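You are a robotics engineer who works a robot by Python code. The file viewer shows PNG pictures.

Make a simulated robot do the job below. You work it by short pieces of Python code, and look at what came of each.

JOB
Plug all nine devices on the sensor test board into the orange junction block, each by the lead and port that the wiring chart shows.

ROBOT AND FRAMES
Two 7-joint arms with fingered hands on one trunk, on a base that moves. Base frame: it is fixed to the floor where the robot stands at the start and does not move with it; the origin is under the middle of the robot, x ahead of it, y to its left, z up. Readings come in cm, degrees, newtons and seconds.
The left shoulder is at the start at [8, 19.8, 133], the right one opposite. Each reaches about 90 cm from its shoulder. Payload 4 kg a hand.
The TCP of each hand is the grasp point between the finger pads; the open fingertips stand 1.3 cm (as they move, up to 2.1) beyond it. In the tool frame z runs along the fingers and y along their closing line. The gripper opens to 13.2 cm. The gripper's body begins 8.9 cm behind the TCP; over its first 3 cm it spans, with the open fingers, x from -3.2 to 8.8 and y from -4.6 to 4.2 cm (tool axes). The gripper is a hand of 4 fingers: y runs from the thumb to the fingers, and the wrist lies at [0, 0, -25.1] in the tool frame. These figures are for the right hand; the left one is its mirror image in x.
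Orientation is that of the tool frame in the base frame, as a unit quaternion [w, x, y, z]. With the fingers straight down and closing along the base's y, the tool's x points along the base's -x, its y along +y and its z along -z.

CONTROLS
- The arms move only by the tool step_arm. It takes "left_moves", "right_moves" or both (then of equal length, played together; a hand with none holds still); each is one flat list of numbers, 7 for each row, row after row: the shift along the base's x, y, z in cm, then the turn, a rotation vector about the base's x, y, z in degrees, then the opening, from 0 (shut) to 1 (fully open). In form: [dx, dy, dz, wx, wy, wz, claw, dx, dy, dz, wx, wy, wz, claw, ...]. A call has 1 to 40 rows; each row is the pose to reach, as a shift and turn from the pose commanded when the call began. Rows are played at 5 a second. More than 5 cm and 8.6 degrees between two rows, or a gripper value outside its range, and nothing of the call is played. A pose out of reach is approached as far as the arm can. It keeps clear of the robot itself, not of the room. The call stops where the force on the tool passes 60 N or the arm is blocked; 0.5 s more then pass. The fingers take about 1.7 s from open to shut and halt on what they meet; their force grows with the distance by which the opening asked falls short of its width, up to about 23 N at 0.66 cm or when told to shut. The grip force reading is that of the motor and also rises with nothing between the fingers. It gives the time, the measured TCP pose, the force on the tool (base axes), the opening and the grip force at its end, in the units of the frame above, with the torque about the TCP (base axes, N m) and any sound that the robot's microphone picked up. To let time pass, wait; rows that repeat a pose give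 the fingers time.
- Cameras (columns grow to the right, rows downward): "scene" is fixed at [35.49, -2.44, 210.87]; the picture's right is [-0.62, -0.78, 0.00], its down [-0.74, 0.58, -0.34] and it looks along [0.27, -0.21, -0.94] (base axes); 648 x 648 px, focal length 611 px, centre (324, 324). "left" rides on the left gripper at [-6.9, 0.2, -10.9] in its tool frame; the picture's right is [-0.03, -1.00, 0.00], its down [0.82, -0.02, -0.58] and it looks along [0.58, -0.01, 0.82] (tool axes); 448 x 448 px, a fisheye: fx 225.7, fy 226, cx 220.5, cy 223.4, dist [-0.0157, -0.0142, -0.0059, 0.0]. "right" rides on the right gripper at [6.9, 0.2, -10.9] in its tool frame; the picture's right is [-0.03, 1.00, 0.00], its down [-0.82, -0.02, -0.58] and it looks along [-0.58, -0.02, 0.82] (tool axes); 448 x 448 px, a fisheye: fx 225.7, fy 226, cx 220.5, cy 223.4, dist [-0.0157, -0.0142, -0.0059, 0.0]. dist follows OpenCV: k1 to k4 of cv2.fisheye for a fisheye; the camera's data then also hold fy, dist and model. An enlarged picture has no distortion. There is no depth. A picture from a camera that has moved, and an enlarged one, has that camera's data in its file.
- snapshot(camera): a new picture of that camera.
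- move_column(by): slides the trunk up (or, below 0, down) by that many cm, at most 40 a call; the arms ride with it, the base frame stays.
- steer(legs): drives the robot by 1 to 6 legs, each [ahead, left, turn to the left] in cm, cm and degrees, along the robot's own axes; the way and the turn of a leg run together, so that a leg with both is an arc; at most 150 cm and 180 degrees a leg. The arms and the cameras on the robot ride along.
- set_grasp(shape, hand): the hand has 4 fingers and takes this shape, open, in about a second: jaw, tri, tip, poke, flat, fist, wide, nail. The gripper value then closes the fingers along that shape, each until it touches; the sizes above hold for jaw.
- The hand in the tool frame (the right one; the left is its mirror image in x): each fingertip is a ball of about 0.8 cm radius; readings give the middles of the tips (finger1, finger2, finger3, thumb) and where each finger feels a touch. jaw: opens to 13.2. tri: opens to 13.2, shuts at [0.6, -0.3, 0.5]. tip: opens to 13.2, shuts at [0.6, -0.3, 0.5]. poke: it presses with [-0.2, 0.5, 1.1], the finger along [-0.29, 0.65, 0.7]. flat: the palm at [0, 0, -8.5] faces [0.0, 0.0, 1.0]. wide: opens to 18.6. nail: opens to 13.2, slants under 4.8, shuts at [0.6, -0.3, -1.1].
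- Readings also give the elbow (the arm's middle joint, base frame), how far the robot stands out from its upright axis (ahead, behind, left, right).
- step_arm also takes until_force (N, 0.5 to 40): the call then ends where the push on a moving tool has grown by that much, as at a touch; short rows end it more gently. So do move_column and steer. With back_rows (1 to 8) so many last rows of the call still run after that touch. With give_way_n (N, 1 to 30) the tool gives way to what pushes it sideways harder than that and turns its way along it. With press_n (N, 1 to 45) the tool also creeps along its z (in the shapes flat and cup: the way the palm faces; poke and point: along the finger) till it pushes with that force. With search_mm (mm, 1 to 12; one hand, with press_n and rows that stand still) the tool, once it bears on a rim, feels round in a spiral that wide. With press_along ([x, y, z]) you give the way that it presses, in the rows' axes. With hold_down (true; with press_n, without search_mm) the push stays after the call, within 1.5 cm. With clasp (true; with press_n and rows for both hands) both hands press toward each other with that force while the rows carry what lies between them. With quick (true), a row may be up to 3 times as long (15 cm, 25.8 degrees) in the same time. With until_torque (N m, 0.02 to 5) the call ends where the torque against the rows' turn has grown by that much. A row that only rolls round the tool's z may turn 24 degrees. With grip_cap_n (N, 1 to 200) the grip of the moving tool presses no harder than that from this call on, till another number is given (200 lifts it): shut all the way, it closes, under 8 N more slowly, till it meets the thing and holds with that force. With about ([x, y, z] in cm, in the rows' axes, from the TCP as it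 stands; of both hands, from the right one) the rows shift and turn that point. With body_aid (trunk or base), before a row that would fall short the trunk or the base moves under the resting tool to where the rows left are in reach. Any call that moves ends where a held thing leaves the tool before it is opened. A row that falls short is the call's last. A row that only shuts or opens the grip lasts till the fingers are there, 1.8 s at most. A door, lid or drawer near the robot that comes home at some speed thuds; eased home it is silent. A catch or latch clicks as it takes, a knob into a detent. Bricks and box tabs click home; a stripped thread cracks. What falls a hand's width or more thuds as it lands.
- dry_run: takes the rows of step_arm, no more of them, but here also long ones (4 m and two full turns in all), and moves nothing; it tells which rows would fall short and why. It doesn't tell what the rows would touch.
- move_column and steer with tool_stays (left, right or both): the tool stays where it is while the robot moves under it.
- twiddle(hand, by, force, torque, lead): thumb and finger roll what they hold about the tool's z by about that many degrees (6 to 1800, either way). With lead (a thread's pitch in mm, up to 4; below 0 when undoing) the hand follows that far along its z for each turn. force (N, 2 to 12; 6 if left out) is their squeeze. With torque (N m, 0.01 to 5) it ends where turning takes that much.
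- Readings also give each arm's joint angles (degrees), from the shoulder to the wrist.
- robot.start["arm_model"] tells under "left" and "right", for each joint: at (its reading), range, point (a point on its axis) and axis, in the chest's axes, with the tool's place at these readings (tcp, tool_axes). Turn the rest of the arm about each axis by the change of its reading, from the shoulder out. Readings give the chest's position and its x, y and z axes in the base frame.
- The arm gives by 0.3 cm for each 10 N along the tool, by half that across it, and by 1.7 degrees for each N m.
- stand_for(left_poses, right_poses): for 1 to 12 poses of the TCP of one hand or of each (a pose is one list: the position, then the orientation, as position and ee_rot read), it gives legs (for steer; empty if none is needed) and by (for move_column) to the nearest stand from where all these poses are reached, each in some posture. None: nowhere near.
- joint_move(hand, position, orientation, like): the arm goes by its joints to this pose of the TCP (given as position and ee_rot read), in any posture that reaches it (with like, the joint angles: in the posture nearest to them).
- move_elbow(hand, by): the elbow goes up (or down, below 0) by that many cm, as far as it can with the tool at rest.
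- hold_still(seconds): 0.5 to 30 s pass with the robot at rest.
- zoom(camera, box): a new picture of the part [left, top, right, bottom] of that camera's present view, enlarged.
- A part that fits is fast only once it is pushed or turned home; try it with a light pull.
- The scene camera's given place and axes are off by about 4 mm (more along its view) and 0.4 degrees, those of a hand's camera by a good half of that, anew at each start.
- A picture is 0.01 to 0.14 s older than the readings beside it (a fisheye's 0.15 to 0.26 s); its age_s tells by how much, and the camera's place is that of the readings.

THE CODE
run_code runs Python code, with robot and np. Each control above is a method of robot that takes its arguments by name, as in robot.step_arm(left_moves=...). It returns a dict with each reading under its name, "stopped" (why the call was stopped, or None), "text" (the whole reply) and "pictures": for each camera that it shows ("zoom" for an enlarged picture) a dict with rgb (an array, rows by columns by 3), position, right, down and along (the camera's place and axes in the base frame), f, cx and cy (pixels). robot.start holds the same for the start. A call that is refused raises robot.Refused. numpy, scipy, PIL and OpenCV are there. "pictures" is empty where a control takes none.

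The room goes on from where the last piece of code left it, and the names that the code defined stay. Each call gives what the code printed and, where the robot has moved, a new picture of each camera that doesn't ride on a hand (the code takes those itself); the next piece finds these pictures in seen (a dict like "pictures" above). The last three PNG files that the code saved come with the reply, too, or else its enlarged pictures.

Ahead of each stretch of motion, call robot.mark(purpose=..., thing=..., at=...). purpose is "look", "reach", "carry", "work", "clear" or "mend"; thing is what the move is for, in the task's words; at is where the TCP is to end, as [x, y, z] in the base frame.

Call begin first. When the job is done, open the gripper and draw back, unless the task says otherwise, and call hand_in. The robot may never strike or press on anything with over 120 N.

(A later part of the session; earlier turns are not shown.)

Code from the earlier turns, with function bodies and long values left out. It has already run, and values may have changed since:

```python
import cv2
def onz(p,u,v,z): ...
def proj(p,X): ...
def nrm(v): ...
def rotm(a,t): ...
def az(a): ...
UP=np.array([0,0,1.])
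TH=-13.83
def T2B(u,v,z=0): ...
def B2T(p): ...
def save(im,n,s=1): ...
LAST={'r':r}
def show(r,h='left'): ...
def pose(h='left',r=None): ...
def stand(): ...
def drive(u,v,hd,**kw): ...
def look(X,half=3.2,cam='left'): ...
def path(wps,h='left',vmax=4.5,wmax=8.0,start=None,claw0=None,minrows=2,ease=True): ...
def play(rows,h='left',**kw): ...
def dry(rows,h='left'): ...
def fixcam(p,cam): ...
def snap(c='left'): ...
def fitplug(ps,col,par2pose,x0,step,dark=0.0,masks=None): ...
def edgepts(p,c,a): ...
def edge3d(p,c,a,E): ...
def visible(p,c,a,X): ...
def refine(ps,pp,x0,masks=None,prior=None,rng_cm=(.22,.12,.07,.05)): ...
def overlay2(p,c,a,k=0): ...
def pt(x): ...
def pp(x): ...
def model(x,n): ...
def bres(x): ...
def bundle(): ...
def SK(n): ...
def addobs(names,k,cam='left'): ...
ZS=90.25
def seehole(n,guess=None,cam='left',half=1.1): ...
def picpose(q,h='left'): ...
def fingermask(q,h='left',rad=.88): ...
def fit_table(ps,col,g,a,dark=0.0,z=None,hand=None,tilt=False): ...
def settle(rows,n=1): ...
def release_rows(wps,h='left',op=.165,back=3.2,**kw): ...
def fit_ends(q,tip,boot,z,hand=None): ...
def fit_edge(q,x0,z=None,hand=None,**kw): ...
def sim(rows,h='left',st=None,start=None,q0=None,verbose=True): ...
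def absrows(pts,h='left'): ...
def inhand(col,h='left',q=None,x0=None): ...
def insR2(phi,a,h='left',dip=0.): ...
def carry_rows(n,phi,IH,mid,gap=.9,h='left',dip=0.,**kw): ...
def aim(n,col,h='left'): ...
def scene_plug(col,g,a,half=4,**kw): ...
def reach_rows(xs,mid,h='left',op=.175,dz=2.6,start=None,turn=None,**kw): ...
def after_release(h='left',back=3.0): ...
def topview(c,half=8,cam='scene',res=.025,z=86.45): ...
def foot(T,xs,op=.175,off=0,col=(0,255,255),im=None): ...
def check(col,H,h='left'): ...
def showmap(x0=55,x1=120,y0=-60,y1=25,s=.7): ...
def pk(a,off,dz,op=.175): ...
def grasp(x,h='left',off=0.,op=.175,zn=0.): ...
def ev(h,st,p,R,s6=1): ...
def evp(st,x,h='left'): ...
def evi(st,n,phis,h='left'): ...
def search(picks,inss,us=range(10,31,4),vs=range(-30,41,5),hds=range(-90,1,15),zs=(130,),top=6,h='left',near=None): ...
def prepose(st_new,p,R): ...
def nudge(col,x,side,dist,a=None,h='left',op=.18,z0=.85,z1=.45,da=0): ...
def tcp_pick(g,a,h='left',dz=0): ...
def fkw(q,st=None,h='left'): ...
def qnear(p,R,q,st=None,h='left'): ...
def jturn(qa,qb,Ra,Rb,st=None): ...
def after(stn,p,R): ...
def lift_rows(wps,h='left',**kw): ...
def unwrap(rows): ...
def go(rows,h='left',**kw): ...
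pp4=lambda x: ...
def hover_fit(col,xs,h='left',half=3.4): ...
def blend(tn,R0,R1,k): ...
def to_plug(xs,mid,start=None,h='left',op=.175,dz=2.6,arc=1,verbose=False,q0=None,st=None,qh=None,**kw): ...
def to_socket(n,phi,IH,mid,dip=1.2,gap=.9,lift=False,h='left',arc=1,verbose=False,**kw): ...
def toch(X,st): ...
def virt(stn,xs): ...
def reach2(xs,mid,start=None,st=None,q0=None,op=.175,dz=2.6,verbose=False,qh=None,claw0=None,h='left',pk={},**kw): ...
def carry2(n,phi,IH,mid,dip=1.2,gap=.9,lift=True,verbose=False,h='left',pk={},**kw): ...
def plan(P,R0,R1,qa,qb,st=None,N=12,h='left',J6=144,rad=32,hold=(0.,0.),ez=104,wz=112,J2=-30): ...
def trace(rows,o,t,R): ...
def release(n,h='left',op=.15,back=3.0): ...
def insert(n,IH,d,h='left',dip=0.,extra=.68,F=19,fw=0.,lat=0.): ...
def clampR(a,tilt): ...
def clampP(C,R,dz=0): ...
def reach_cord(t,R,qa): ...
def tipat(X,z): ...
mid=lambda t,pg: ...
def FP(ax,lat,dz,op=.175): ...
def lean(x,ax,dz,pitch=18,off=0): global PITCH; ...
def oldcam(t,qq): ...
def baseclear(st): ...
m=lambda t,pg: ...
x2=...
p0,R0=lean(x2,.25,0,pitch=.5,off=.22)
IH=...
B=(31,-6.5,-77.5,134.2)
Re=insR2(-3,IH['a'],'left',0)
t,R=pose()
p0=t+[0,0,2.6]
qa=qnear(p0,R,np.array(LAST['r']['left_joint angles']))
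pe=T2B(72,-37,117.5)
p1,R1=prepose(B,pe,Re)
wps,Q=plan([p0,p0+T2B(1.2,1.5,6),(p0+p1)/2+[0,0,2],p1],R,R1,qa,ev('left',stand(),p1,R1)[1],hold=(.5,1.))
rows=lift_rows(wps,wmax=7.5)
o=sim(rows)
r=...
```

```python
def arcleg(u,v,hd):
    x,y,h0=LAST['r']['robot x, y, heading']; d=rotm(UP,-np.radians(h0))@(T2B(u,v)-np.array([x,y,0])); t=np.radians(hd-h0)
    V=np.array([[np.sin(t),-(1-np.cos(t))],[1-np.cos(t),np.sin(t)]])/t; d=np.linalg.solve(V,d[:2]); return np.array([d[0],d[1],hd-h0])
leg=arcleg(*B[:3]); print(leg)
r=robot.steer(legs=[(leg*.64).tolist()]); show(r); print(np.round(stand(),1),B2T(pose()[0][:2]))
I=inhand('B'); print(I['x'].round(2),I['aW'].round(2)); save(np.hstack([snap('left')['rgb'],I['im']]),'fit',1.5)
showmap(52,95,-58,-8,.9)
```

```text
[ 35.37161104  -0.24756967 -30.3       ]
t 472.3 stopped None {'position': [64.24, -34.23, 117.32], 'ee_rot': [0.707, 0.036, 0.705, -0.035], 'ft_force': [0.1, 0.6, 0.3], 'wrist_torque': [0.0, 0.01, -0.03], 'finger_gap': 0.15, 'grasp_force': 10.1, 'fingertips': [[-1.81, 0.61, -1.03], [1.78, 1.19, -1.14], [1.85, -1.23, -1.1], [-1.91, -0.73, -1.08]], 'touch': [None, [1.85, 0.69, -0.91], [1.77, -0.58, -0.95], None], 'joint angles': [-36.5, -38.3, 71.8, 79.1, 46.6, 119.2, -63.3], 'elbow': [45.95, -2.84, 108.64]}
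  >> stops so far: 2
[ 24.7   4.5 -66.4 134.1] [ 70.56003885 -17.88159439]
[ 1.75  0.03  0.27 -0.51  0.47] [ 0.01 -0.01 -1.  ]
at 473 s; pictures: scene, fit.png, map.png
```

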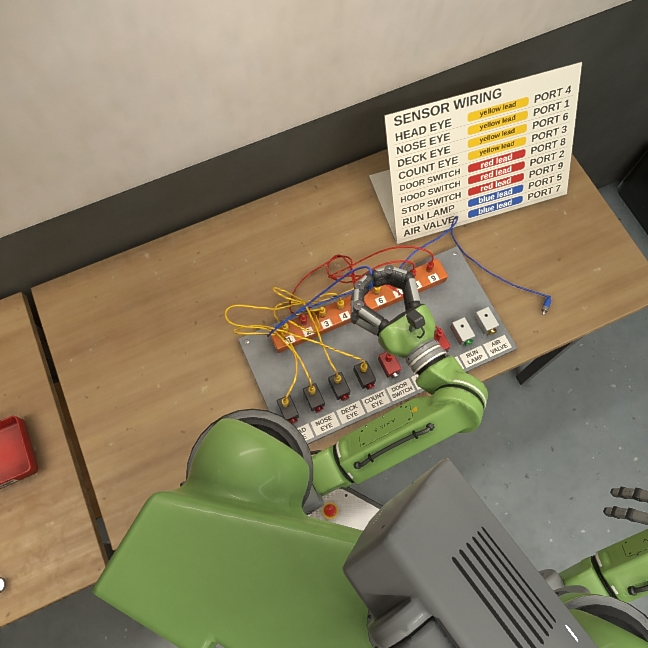

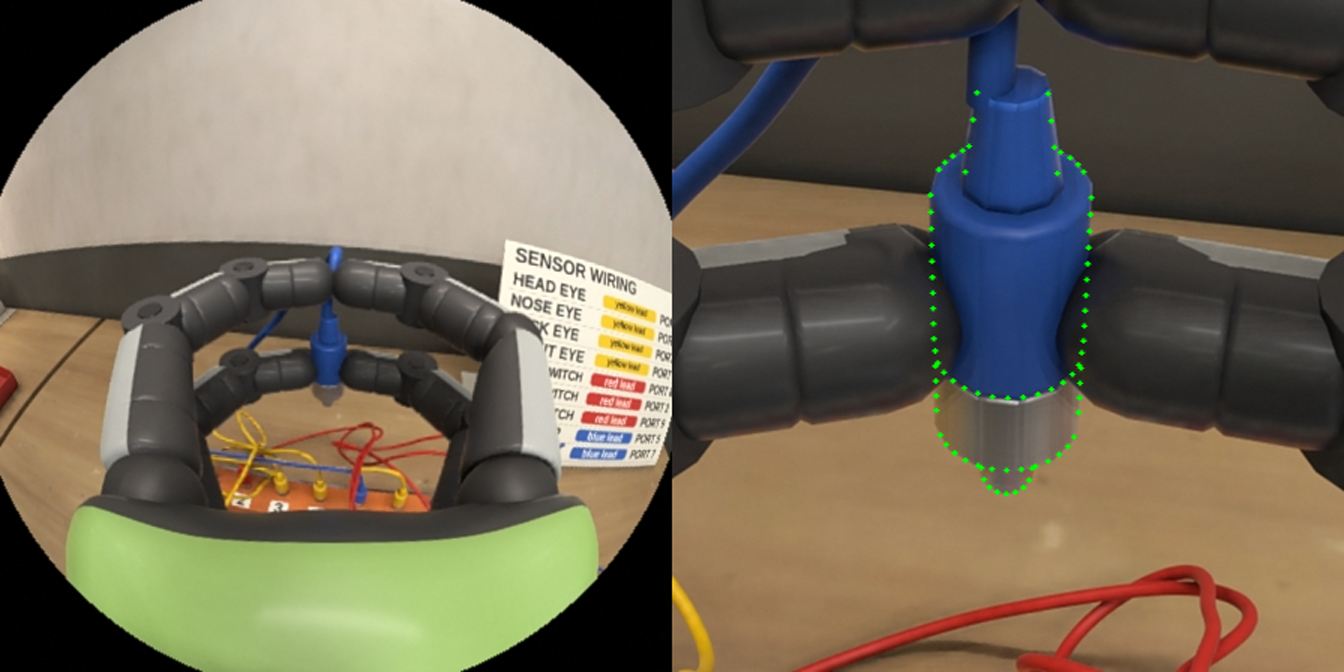

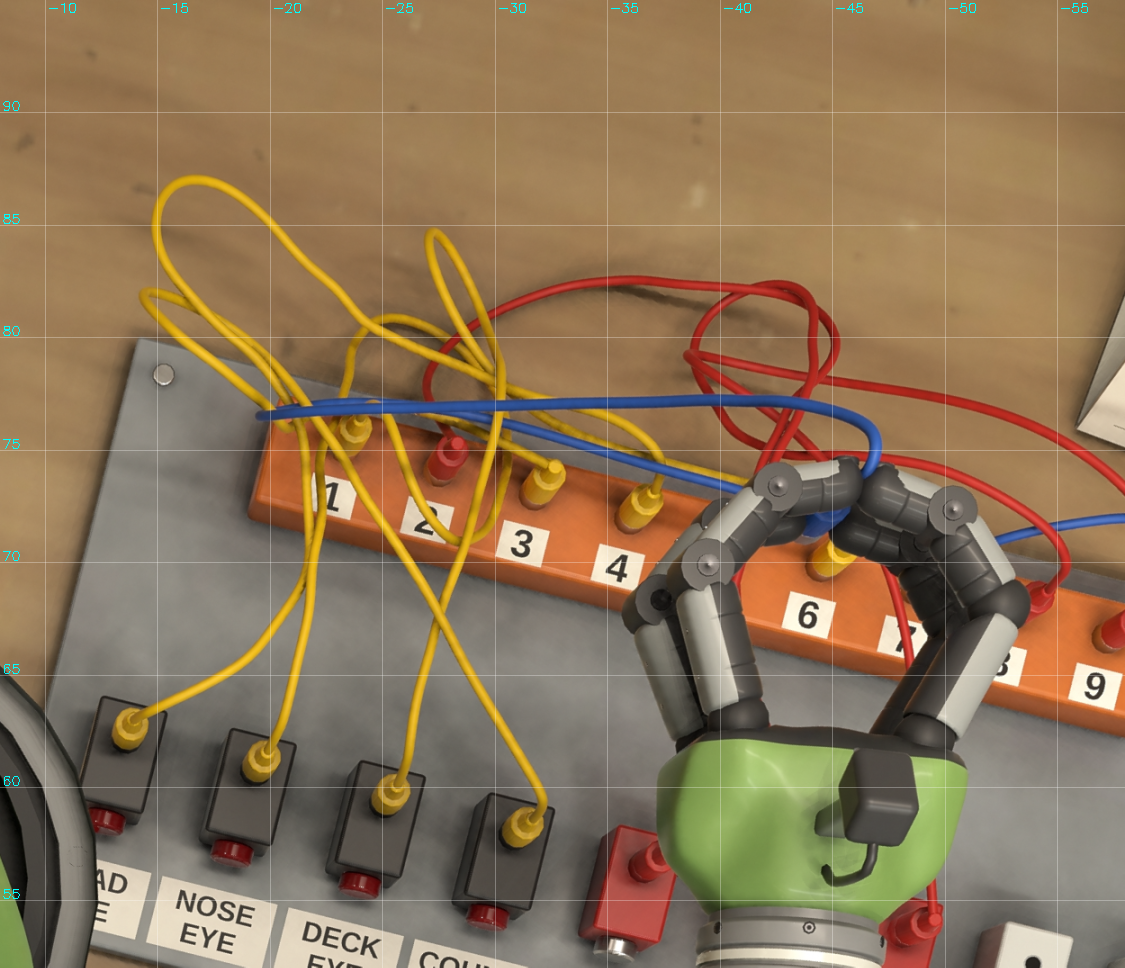

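```python
r=drive(*B[:3],until_force=4); print(B2T(pose()[0][:2]))
I=inhand('B'); print(I['x'].round(2),I['aW'].round(2)); save(np.hstack([snap('left')['rgb'],I['im']]),'fit',1.5)
showmap(50,95,-68,-12,.8)
```

```text
t 475.6 stopped None {'position': [60.7, -53.52, 117.35], 'ee_rot': [0.7, 0.104, 0.699, -0.104], 'ft_force': [-0.9, 0.2, -0.1], 'wrist_torque': [0.03, -0.01, 0.01], 'finger_gap': 0.15, 'grasp_force': 9.9, 'fingertips': [[-1.81, 0.61, -1.03], [1.78, 1.19, -1.14], [1.85, -1.23, -1.1], [-1.91, -0.73, -1.08]], 'touch': [None, [1.8, 0.76, -0.95], [1.84, -0.56, -0.92], None], 'joint angles': [-36.6, -38.3, 71.9, 79.2, 46.5, 119.2, -63.3], 'elbow': [48.6, -19.05, 109.09]}
  >> stops so far: 2
stand [ 31.   -6.4 -77.8 134.1] [49.4, 27.5, 34.1, 47.5]
[ 71.73378453 -37.4585712 ]
[ 1.76  0.03  0.31 -0.57  0.48] [ 0.01 -0.01 -1.  ]
at 476 s; pictures: scene, fit.png, map.png
```

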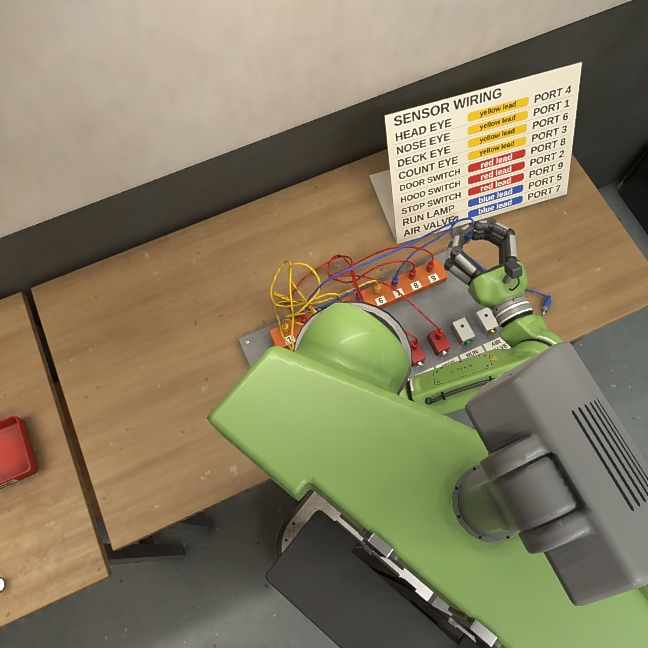

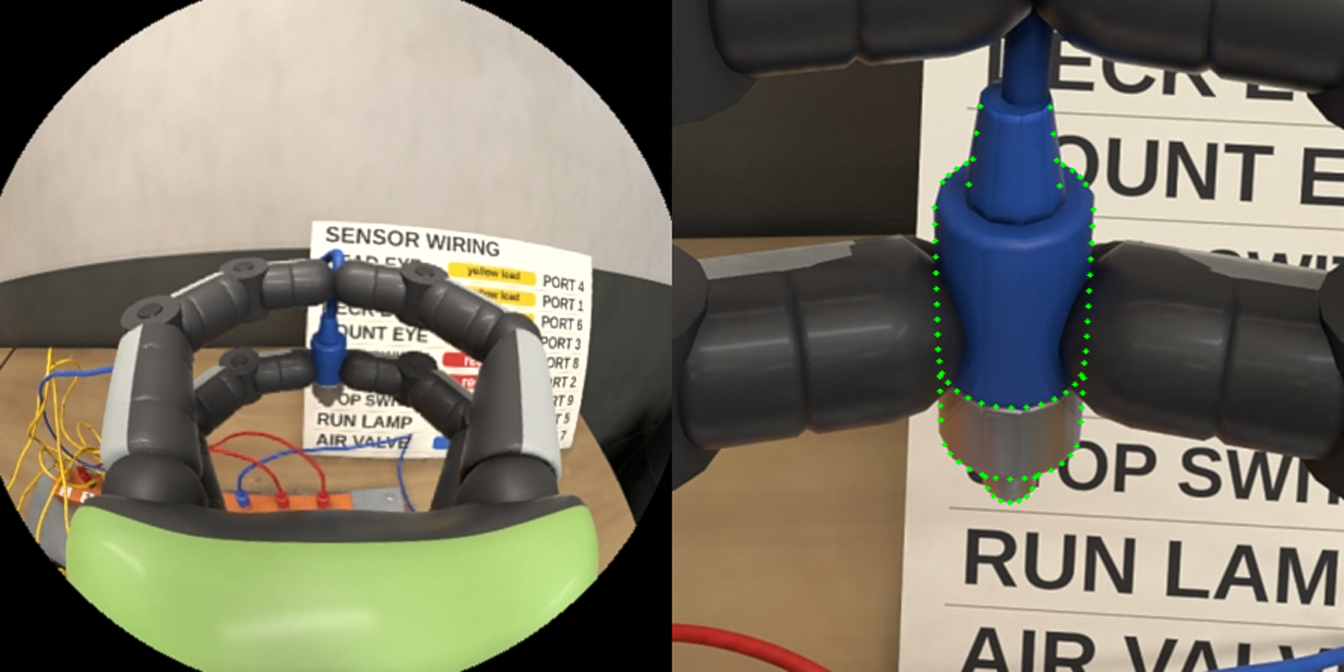

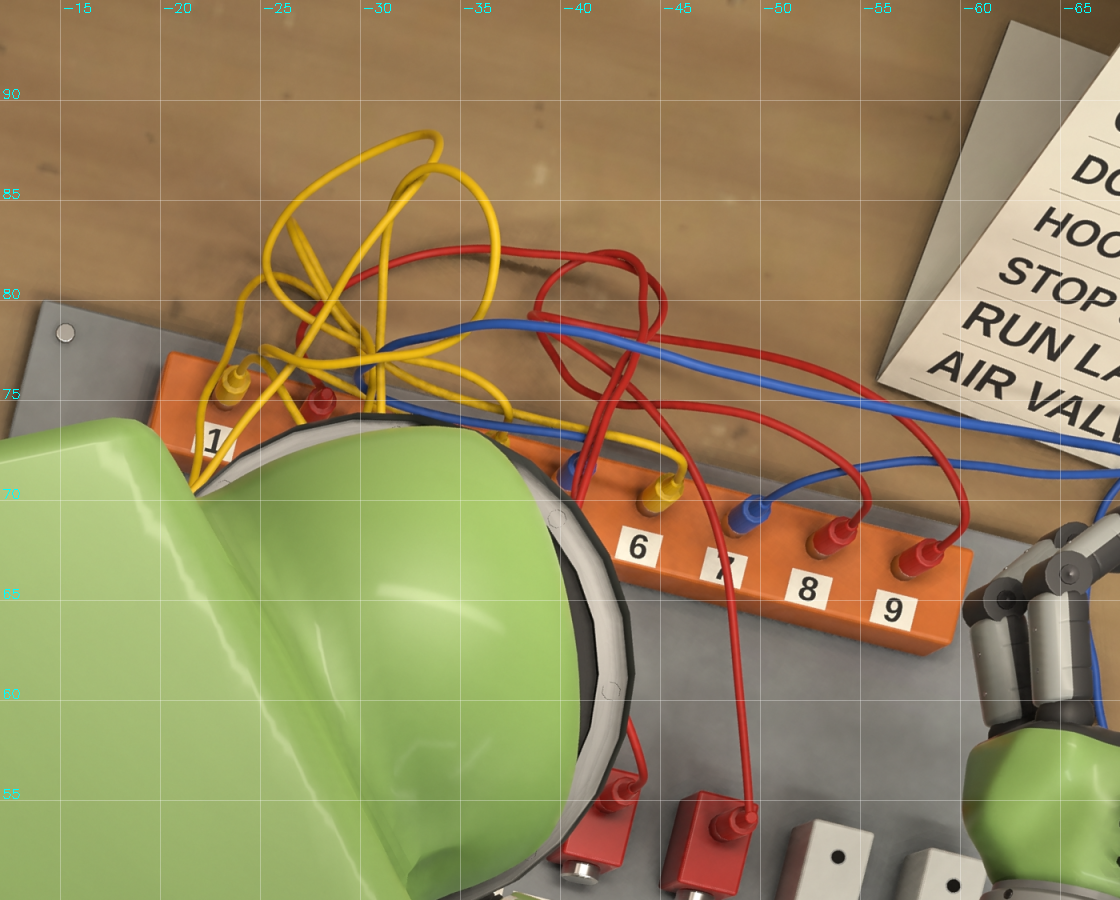

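```python
IH=I
m=lambda t,p:[T2B(67.8,-37.9,111),p+T2B(.8,0,7),p+T2B(0,0,2)]
rows,p2=carry2('D8',2,IH,m,dip=0,lift=False,verbose=True,vmax=3.6); r=dry(unwrap(rows))
if 'every row' in r['text']:
    robot.mark(purpose='carry',thing='port 5 lead to RUN LAMP',at=p2.tolist())
    r=go(rows)
    if not r['stopped']: IH,H,d=aim('D8','B')
```

```text
sim n 10 wrist radius min 33.0 dist 37.6 53.2 margin 14.7 step 7.6 J2min -35.0 J6 123.0 149.0 end [-48. -15.  49.  44.  35. 149. -48.]
[ 70.8 -37.6] 116.1 low [ 70. -38.] 112.0 wrist [ 46. -37.] 116.0 r 33.0 [-37. -35.  70.  75.  44. 123. -63.]
[ 69.1 -37.8] 113.4 low [ 68. -38.] 109.0 wrist [ 44. -38.] 113.0 r 34.0 [-40. -32.  67.  71.  39. 129. -62.]
[ 67.6 -37.9] 110.6 low [ 67. -38.] 106.0 wrist [ 43. -38.] 110.0 r 35.0 [-42. -30.  64.  67.  36. 134. -60.]
[ 66.2 -38. ] 107.8 low [ 65. -38.] 103.0 wrist [ 41. -38.] 107.0 r 35.0 [-44. -28.  61.  64.  34. 138. -59.]
[ 64.9 -38. ] 105.0 low [ 64. -38.] 100.0 wrist [ 40. -38.] 104.0 r 35.0 [-46. -26.  58.  61.  33. 142. -57.]
[ 64. -38.] 101.9 low [ 63. -38.] 97.0 wrist [ 39. -38.] 101.0 r 35.0 [-48. -24.  54.  58.  33. 144. -54.]
[ 63.4 -38. ] 98.8 low [ 62. -38.] 94.0 wrist [ 38. -38.] 99.0 r 36.0 [-49. -20.  50.  54.  34. 146. -52.]
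[ 63.4 -38. ] 96.6 low [ 62. -38.] 92.0 wrist [ 38. -38.] 97.0 r 36.0 [-48. -17.  50.  46.  34. 148. -49.]
[ 63.4 -38. ] 95.7 low [ 62. -38.] 91.0 wrist [ 38. -39.] 96.0 r 37.0 [-48. -15.  49.  44.  35. 149. -48.]
[ 63.4 -38. ] 95.7 low [ 62. -38.] 91.0 wrist [ 38. -39.] 96.0 r 37.0 [-48. -15.  49.  44.  35. 149. -48.]
dry 10 every row is in reach
left fingertips at the last pose, as now bent (base frame): [[51.5, -51.1, 97.6], [51.5, -50.5, 94.0], [51.0, -52.8, 94.0], [51.1, -52.5, 97.7]]
t 477.8 stopped None {'position': [52.36, -51.74, 95.6], 'ee_rot': [0.705, 0.076, 0.702, -0.067], 'ft_force': [0.5, -0.2, -1.4], 'wrist_torque': [-0.01, -0.03, 0.03], 'finger_gap': 0.15, 'grasp_force': 9.8, 'fingertips': [[-1.81, 0.61, -1.03], [1.78, 1.19, -1.14], [1.83, -1.1, -1.15], [-1.91, -0.73, -1.08]], 'touch': [None, [1.79, 0.66, -0.83], [1.82, -0.62, -0.89], None], 'joint angles': [-48.9, -15.4, 46.9, 46.5, 31.7, 152.1, -51.1], 'elbow': [44.95, -23.22, 105.43]}
  >> left joints allow a turn about the tool's z of: [140.0, -230.0] | stops so far: 2
inhand [ 1.81  0.03 -0.08 -0.73  0.54] zg 0.59 rms 0.006 tilt [ 0.002 -0.002 -1.   ] hole-model [-0.25  0.39  0.04] 0.79 d [-0.28  0.16 -0.89]
at 478 s; pictures: scene, fit.png
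```

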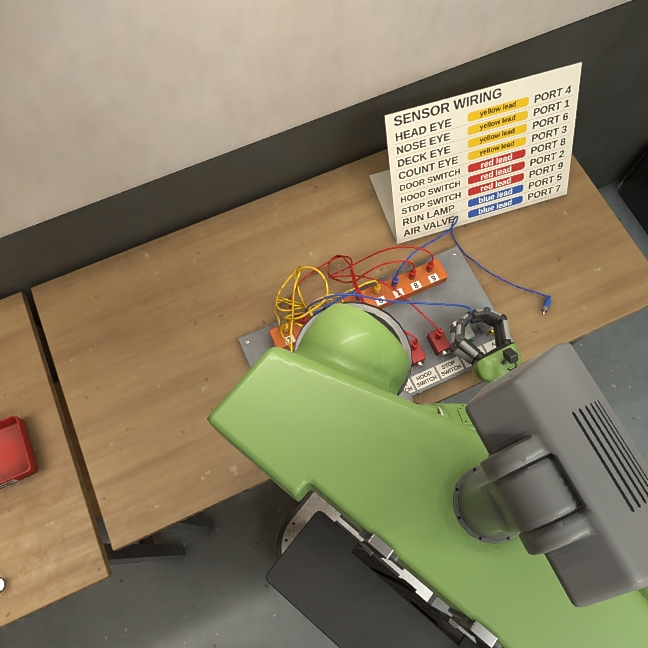

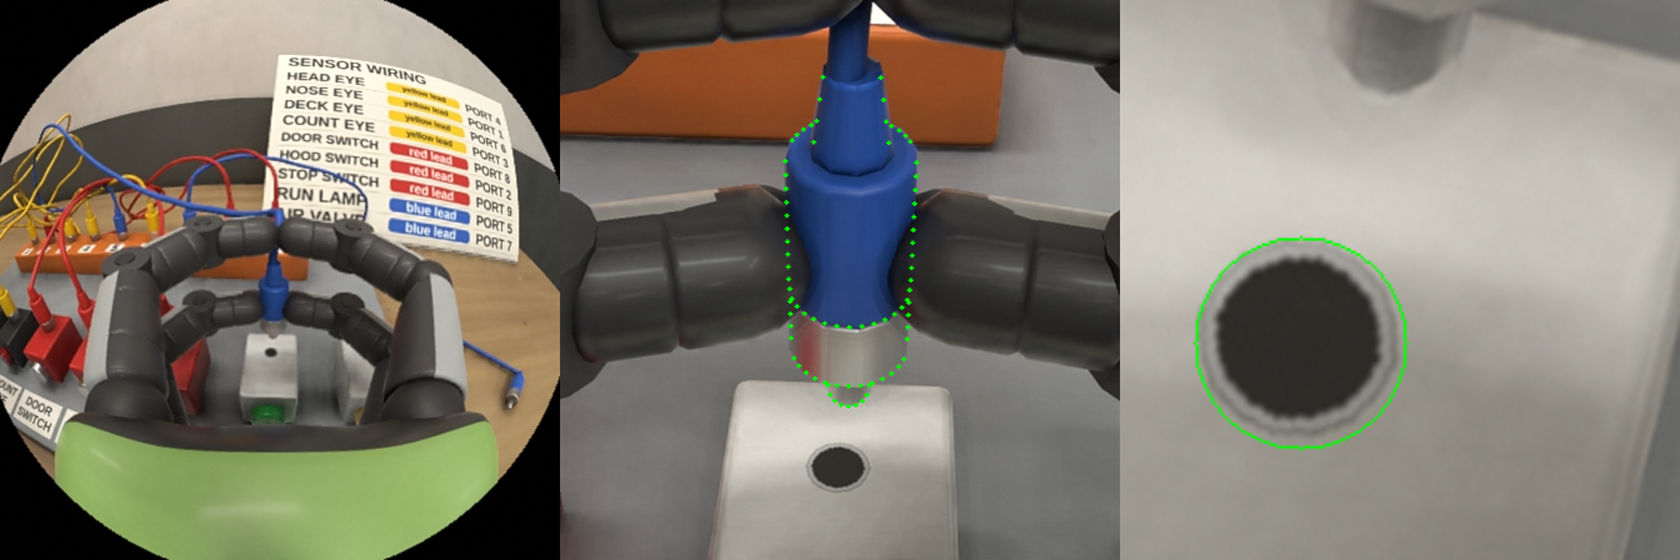

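```python
ok=insert('D8',IH,d,dip=0,fw=.18,lat=.05); print(ok); I=check('B',H)
```

```text
t 480.0 stopped stopped in row 9 (left hand): the force on the tool changed by as much as was asked; the commanded pose now lies on the row's line, as far along as the tool got {'position': [52.05, -51.64, 94.46], 'ee_rot': [0.7, 0.076, 0.707, -0.067], 'ft_force': [-0.1, 1.4, 0.9], 'wrist_torque': [0.01, 0.03, 0.01], 'finger_gap': 0.14, 'grasp_force': 10.2, 'fingertips': [[-1.81, 0.61, -1.03], [1.78, 1.19, -1.14], [1.83, -1.1, -1.15], [-1.91, -0.73, -1.08]], 'touch': [None, [1.79, 0.74, -0.81], [1.8, -0.59, -0.81], None], 'joint angles': [-49.3, -14.0, 45.2, 45.6, 33.2, 152.2, -49.3], 'elbow': [44.96, -23.39, 105.32]}
  >> left joints allow a turn about the tool's z of: [140.0, -230.0] | stops so far: 2 | stopped in row 9 (left hand): the force on the tool changed by as much as was asked; the commanded pose now lies on the row's line, as far along as the tool got
depth 0.25
shift [0.21 0.05]
t 481.7 stopped stopped in row 6 (left hand): the force on the tool changed by as much as was asked; the commanded pose now lies on the row's line, as far along as the tool got {'position': [52.17, -51.79, 94.58], 'ee_rot': [0.702, 0.077, 0.705, -0.072], 'ft_force': [-0.5, 0.6, 4.7], 'wrist_torque': [0.02, -0.01, 0.0], 'finger_gap': 0.06, 'grasp_force': 22.4, 'fingertips': [[-1.81, 0.61, -1.03], [1.78, 1.19, -1.14], [1.83, -1.1, -1.15], [-1.92, -0.71, -1.16]], 'touch': [None, [1.96, 0.65, -0.82], [1.85, -0.59, -0.79], None], 'joint angles': [-49.1, -13.9, 44.6, 45.9, 33.9, 150.8, -47.9], 'elbow': [45.12, -23.33, 105.22]}
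  >> left joints allow a turn about the tool's z of: [140.0, -230.0] | stops so far: 2 | stopped in row 6 (left hand): the force on the tool changed by as much as was asked; the commanded pose now lies on the row's line, as far along as the tool got
depth 0.13
False
after [ 1.79  0.09 -1.7   0.22  0.52] tip-hole [-0.09 -0.07 -0.26] [-0.03   0.015 -0.999]
at 482 s; pictures: scene, fit.png
```

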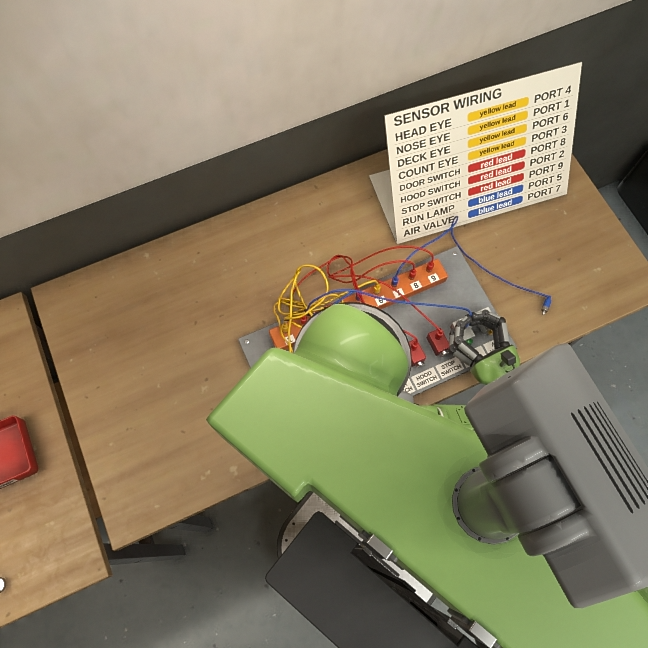

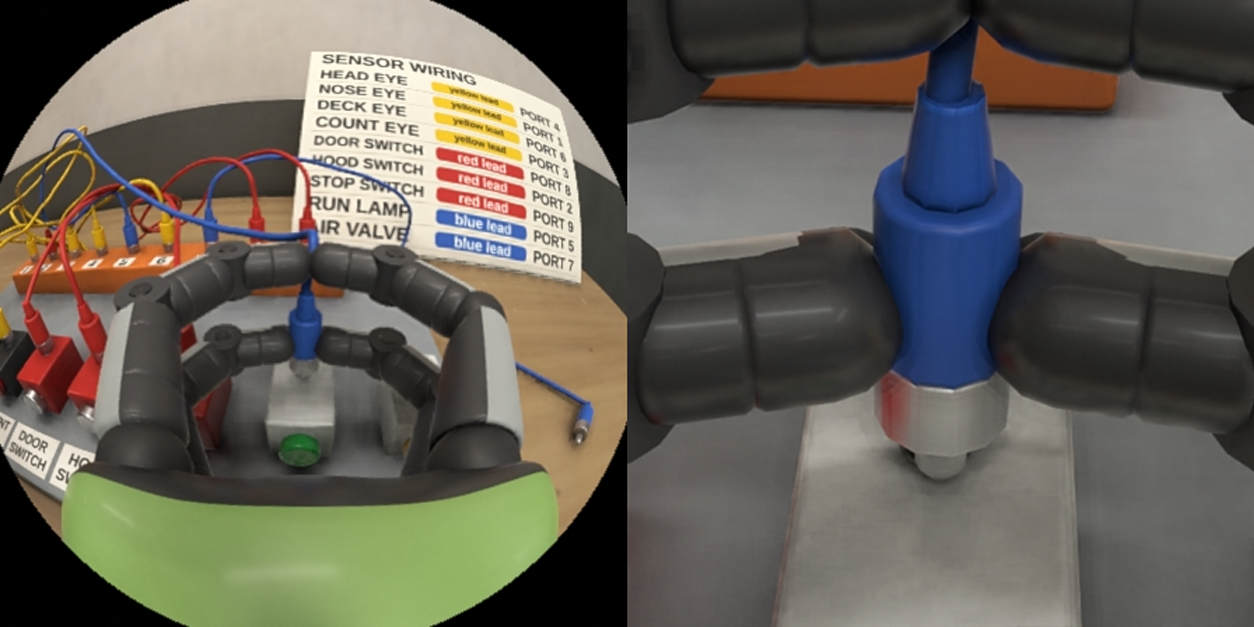

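```python
q=look(H+[0,0,.2],1.2,'left'); im=cv2.resize(q['rgb'],None,fx=2,fy=2,interpolation=cv2.INTER_CUBIC)
for r_ in (.39,.5):
    P_=np.array([proj(q,H+r_*az(a))*2 for a in range(0,360,10)]).astype(np.int32)
    for p_ in P_: cv2.circle(im,tuple(int(v) for v in p_),1,(0,255,0),-1)
save(im,'z'); print(H,q['rgb'].shape); QQ=q
```

```text
[ 51.55116774 -51.46188988  90.25      ] (448, 448, 3)
at 482 s; pictures: z.png
```

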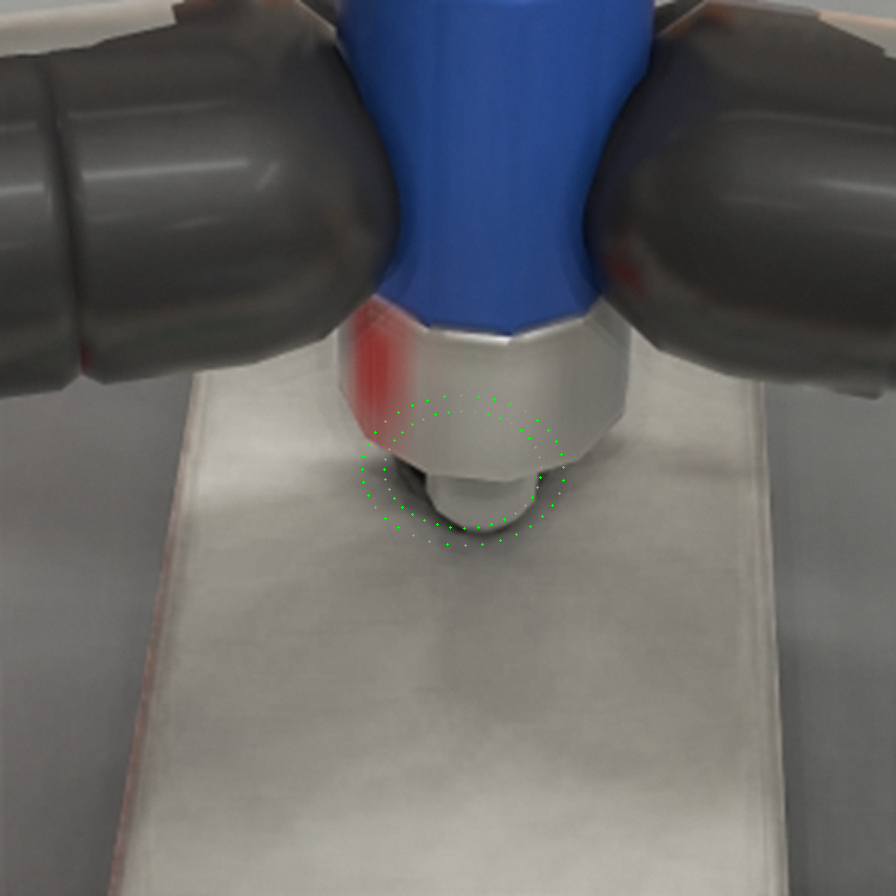

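```python
X=onz(QQ,482/2,478/2,ZS+.22); e=H-X; e[2]=0; print(e.round(2))
t,R=pose(); robot.mark(purpose='mend',thing='plug into RUN LAMP',at=(t+e-[0,0,1]).tolist())
r=play([[*(e*.3+[0,0,.35]),0,0,0,0],[*(e+[0,0,.35]),0,0,0,0]])
t1=pose()[0]; e2=t+e-t1; e2[2]=0
r=play([[*(e2-[0,0,z]),0,0,0,0] for z in np.arange(.1,1.3,.15)],until_force=5)
print('dz',(pose()[0]-t).round(2)); q=look(H+[0,0,.2],1.6,'left'); save(q['rgb'],'z',1.5)
```

```text
[0.28 0.04 0.  ]
t 482.4 stopped None {'position': [52.52, -51.68, 94.78], 'ee_rot': [0.702, 0.076, 0.704, -0.072], 'ft_force': [-0.3, 0.6, -0.3], 'wrist_torque': [0.0, 0.0, -0.02], 'finger_gap': 0.05, 'grasp_force': 22.0, 'fingertips': [[-1.81, 0.61, -1.03], [1.78, 1.19, -1.14], [1.83, -1.1, -1.15], [-1.92, -0.71, -1.16]], 'touch': [None, [1.88, 0.68, -0.87], [1.84, -0.6, -0.85], None], 'joint angles': [-48.8, -15.2, 45.3, 46.9, 33.9, 150.4, -48.2], 'elbow': [45.22, -22.85, 105.45]}
  >> left joints allow a turn about the tool's z of: [140.0, -230.0] | stops so far: 2
t 484.2 stopped stopped in row 6 (left hand): the force on the tool changed by as much as was asked; the commanded pose now lies on the row's line, as far along as the tool got {'position': [52.46, -51.79, 94.09], 'ee_rot': [0.702, 0.077, 0.704, -0.072], 'ft_force': [0.9, 0.1, -2.6], 'wrist_torque': [-0.03, 0.01, 0.0], 'finger_gap': 0.03, 'grasp_force': 21.9, 'fingertips': [[-1.81, 0.61, -1.03], [1.78, 1.19, -1.14], [1.83, -1.1, -1.15], [-1.92, -0.71, -1.16]], 'touch': [None, [1.9, 0.68, -0.8], [2.07, -0.64, -0.85], None], 'joint angles': [-48.8, -14.0, 44.1, 46.1, 34.5, 150.2, -47.0], 'elbow': [45.2, -23.06, 105.09]}
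  >> left joints allow a turn about the tool's z of: [140.0, -230.0] | stops so far: 2 | stopped in row 6 (left hand): the force on the tool changed by as much as was asked; the commanded pose now lies on the row's line, as far along as the tool got
dz [ 0.29  0.   -0.49]
at 484 s; pictures: scene, z.png
```

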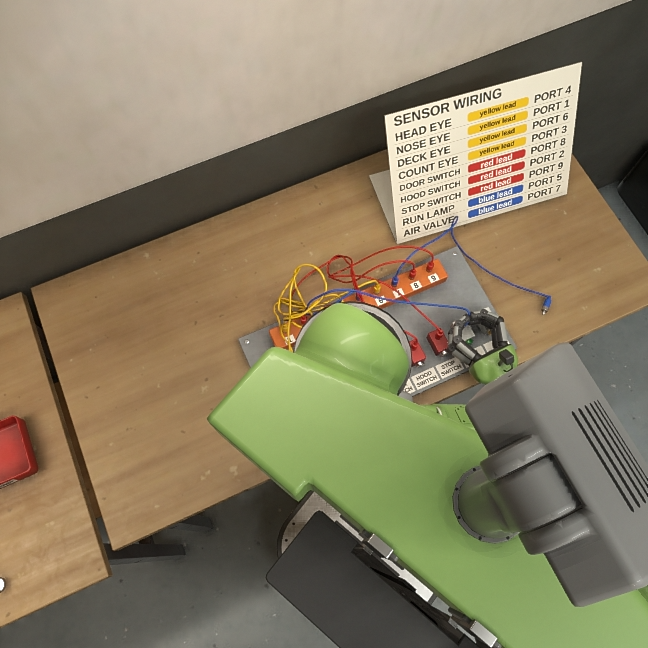

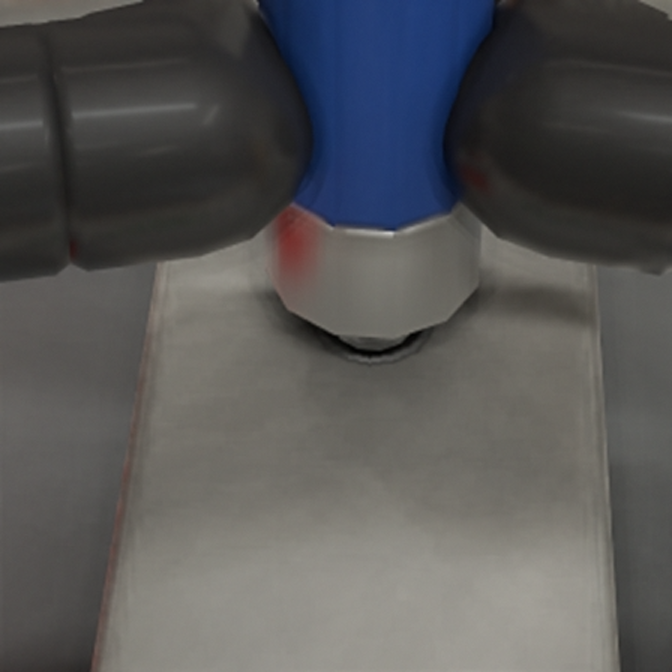

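```python
t,R=pose(); e=(.08*nrm(R[:,2]*[1,1,0])+.06*R[:,1])[:2]
robot.mark(purpose='work',thing='plug into RUN LAMP',at=(t-[0,0,.6]).tolist())
r=play([[*(e*min(1,i/4)),-z,0,0,0,0] for i,z in enumerate(np.linspace(.05,1.25,7),1)],until_force=20,grip_cap_n=22)
I=check('B',H)
```

```text
t 485.8 stopped None {'position': [52.53, -51.8, 93.44], 'ee_rot': [0.703, 0.078, 0.704, -0.07], 'ft_force': [0.1, 0.7, 13.0], 'wrist_torque': [0.0, 0.04, 0.02], 'finger_gap': 0.03, 'grasp_force': 22.2, 'fingertips': [[-1.81, 0.61, -1.03], [1.78, 1.19, -1.14], [1.83, -1.1, -1.15], [-1.89, -0.71, -1.0]], 'touch': [None, [1.92, 0.71, -0.76], [1.91, -0.56, -0.73], None], 'joint angles': [-48.6, -12.6, 42.6, 45.0, 35.3, 149.8, -45.7], 'elbow': [45.04, -23.67, 104.89]}
  >> left joints allow a turn about the tool's z of: [140.0, -220.0] | heard: snap | stops so far: 2
after [ 1.76  0.05 -1.61 -0.68  0.54] tip-hole [ 0.26 -0.19 -1.18] [-0.028  0.004 -1.   ]
at 486 s; pictures: scene, fit.png
```

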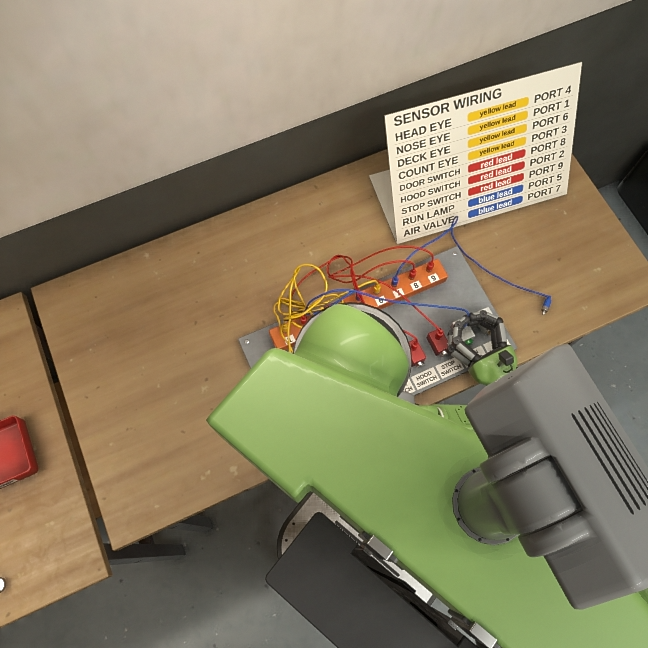

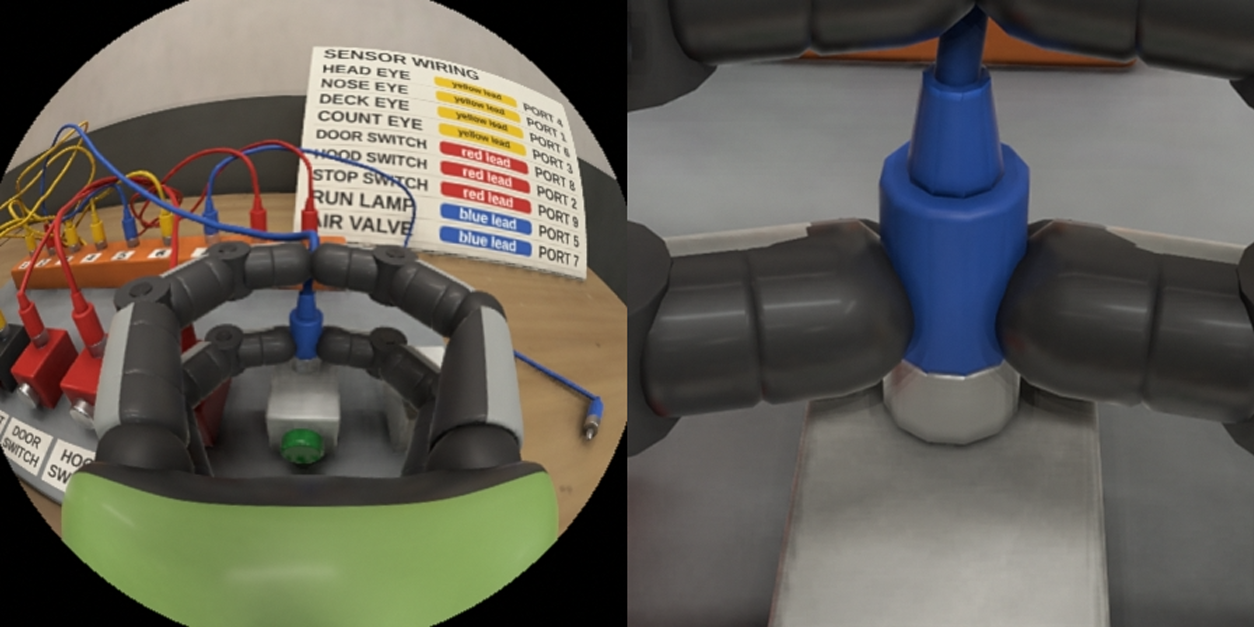

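```python
release('D8')
xs,im=scene_plug('B',[44.1,-71.7],115); q=look([xs[0],xs[1],86.5],4,'left'); x1,o=fit_table([q],'B',xs[:2],xs[2]); print(xs.round(2),x1.round(2),LAST['rms'])
save(np.hstack([snap('left')['rgb'],o[0]]),'fit',1.5)
xs=(xs+x1)/2
m=lambda t,pg:[t+T2B(-2,-3,3.5),(t+pg)/2+T2B(-1.5,-1,6),pg+T2B(0,.8,3.5)]
rows,pg=reach2(xs,m,verbose=True); r=dry(unwrap(rows))
p,R=tcp_pick(xs[:2],xs[2]); print(dry(path([(pg,R,.175),(p,R,.175)],start=pose(),wmax=25,vmax=14))['text'][:300])
```

```text
t 487.2 stopped None {'position': [49.54, -51.04, 94.08], 'ee_rot': [0.703, 0.077, 0.704, -0.068], 'ft_force': [-0.6, 0.7, 0.8], 'wrist_torque': [-0.01, -0.01, 0.02], 'finger_gap': 2.04, 'grasp_force': 0.0, 'fingertips': [[-1.77, 1.78, -1.13], [1.83, 1.77, -0.95], [1.85, -1.79, -1.16], [-1.87, -1.72, -1.09]], 'joint angles': [-52.8, -11.8, 46.2, 40.3, 26.6, 161.4, -55.0], 'elbow': [43.77, -23.99, 105.92]}
  >> left joints allow a turn about the tool's z of: [140.0, -230.0] | stops so far: 2
[ 43.66 -70.93 115.35] [ 44.85 -71.52 115.68] 0.0015993689299353233
sim n 16 wrist radius min 36.6 dist 48.6 59.7 margin 11.4 step 9.3 J2min -23.0 J6 115.0 153.0 end [-17.  32.  29.  33. 142. 115. -98.]
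[ 59.7 -38.2] 95.1 low [ 59. -38.] 91.0 wrist [ 35. -37.] 95.0 r 37.0 [-54. -17.  60.  28.  35. 153. -45.]
[ 58.7 -39.5] 96.9 low [ 58. -39.] 92.0 wrist [ 34. -36.] 98.0 r 37.0 [-56. -23.  67.  32.  42. 145. -45.]
[ 58.3 -41.1] 97.5 low [ 57. -40.] 93.0 wrist [ 34. -38.] 102.0 r 38.0 [-55. -23.  71.  34.  50. 141. -50.]
[ 58.3 -42.9] 97.6 low [ 56. -42.] 94.0 wrist [ 35. -40.] 105.0 r 40.0 [-52. -20.  69.  39.  57. 138. -55.]
[ 58.5 -45.1] 97.5 low [ 56. -44.] 94.0 wrist [ 36. -43.] 108.0 r 41.0 [-49. -17.  69.  41.  66. 135. -59.]
[ 58.9 -47.4] 97.4 low [ 56. -46.] 94.0 wrist [ 38. -45.] 111.0 r 43.0 [-45. -13.  67.  43.  74. 132. -65.]
[ 59.2 -49.6] 97.3 low [ 56. -48.] 95.0 wrist [ 40. -47.] 113.0 r 44.0 [-41.  -9.  67.  42.  83. 129. -69.]
[ 59.6 -51.6] 97.0 low [ 56. -49.] 95.0 wrist [ 43. -49.] 116.0 r 46.0 [-37.  -4.  65.  43.  91. 128. -74.]
[ 60.1 -53.7] 96.3 low [ 56. -51.] 95.0 wrist [ 46. -52.] 117.0 r 47.0 [-33.   1.  61.  42. 100. 127. -79.]
[ 60.5 -55.7] 95.3 low [ 57. -53.] 94.0 wrist [ 49. -54.] 118.0 r 49.0 [-29.   7.  57.  40. 109. 125. -83.]
[ 60.9 -57.4] 94.1 low [ 60. -56.] 94.0 wrist [ 53. -56.] 118.0 r 51.0 [-26.  13.  53.  37. 118. 122. -87.]
[ 61.2 -58.7] 92.9 low [ 60. -57.] 93.0 wrist [ 56. -58.] 117.0 r 53.0 [-22.  20.  46.  36. 126. 121. -92.]
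[ 61.3 -59.5] 91.6 low [ 60. -58.] 91.0 wrist [ 59. -59.] 117.0 r 55.0 [-19.  25.  42.  32. 135. 119. -96.]
[ 61.3 -59.9] 89.7 low [ 60. -59.] 90.0 wrist [ 61. -60.] 115.0 r 56.0 [-17.  30.  34.  32. 140. 117. -98.]
[ 61.3 -60.1] 88.4 low [ 60. -59.] 88.0 wrist [ 61. -60.] 113.0 r 56.0 [-17.  32.  29.  33. 142. 115. -98.]
[ 61.3 -60.1] 88.4 low [ 60. -59.] 88.0 wrist [ 61. -60.] 113.0 r 56.0 [-17.  32.  29.  33. 142. 115. -98.]
dry 16 every row is in reach
left fingertips at the last pose, as now bent (base frame): [[47.6, -73.9, 89.6], [46.1, -70.7, 89.6], [42.8, -72.2, 89.6], [44.5, -75.5, 89.6]]
dry 6 every row is in reach
left fingertips at the last pose, as now bent (base frame): [[47.6, -73.9, 87.0], [46.1, -70.7, 87.0], [42.8, -72.2, 87.0], [44.5, -75.5, 87.0]]
every row is in reach
left fingertips at the last pose, as now bent (base frame): [[47.6, -73.9, 87.0], [46.1, -70.7, 87.0], [42.8, -72.2, 87.0], [44.5, -75.5, 87.0]]
at 487 s; pictures: scene, fit.png
```

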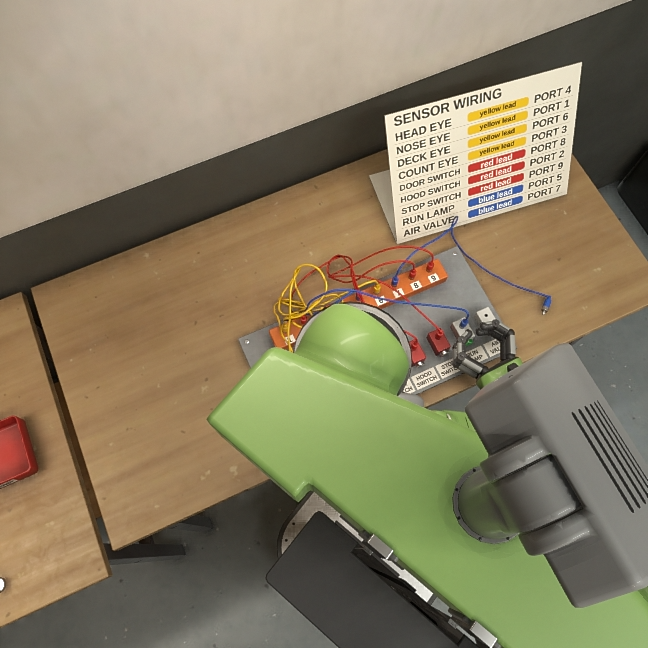

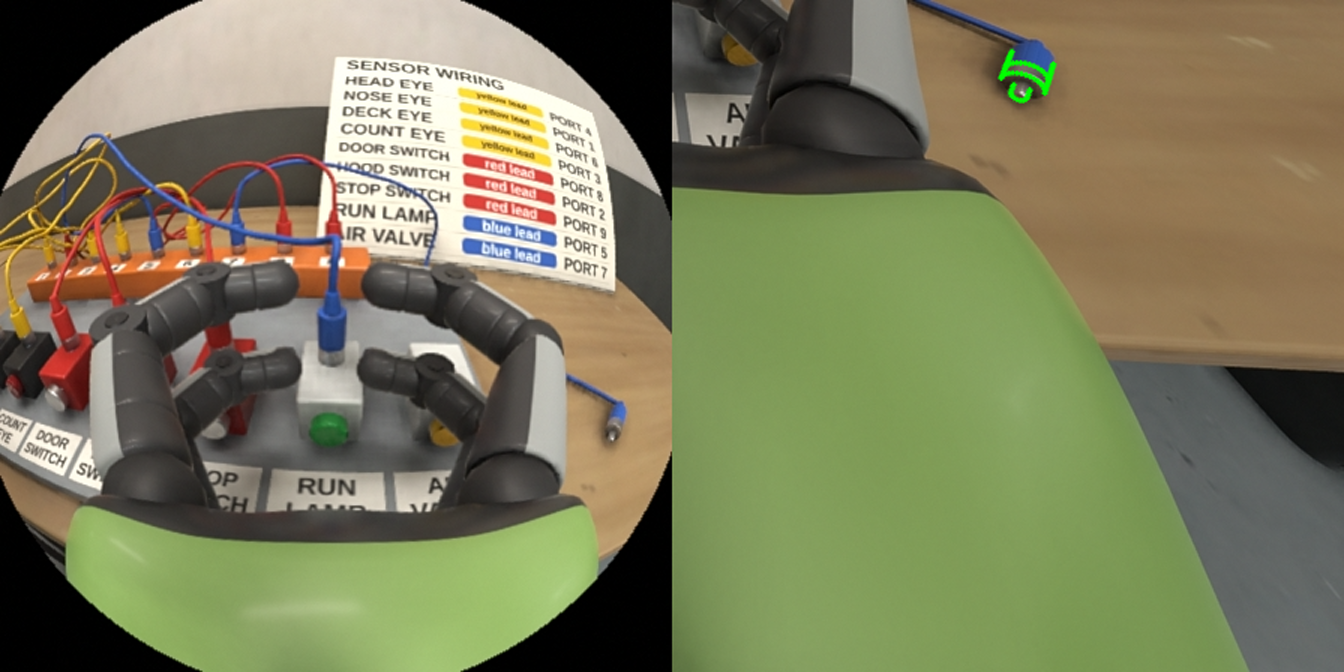

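```python
robot.mark(purpose='reach',thing='free plug of the port 7 lead',at=pg.tolist()); r=go(rows); x2=hover_fit('B',xs)
```

```text
t 490.8 stopped None {'position': [45.15, -72.93, 88.48], 'ee_rot': [0.003, 0.531, 0.848, -0.001], 'ft_force': [0.0, 0.5, -0.3], 'wrist_torque': [-0.03, 0.03, -0.03], 'finger_gap': 2.27, 'grasp_force': 0.2, 'fingertips': [[-1.77, 2.06, -1.05], [1.83, 1.96, -1.1], [1.79, -2.01, -1.08], [-1.92, -1.92, -1.13]], 'joint angles': [-16.8, 30.4, 29.5, 35.9, 140.6, 117.2, -99.1], 'elbow': [47.54, -41.65, 113.94]}
  >> left joints allow a turn about the tool's z of: [80.0, -270.0] | stops so far: 2
fit [ 44.6  -70.78 116.49] moved [0.34 0.45 0.97] rms 0.01
at 491 s; pictures: scene, fit.png
```

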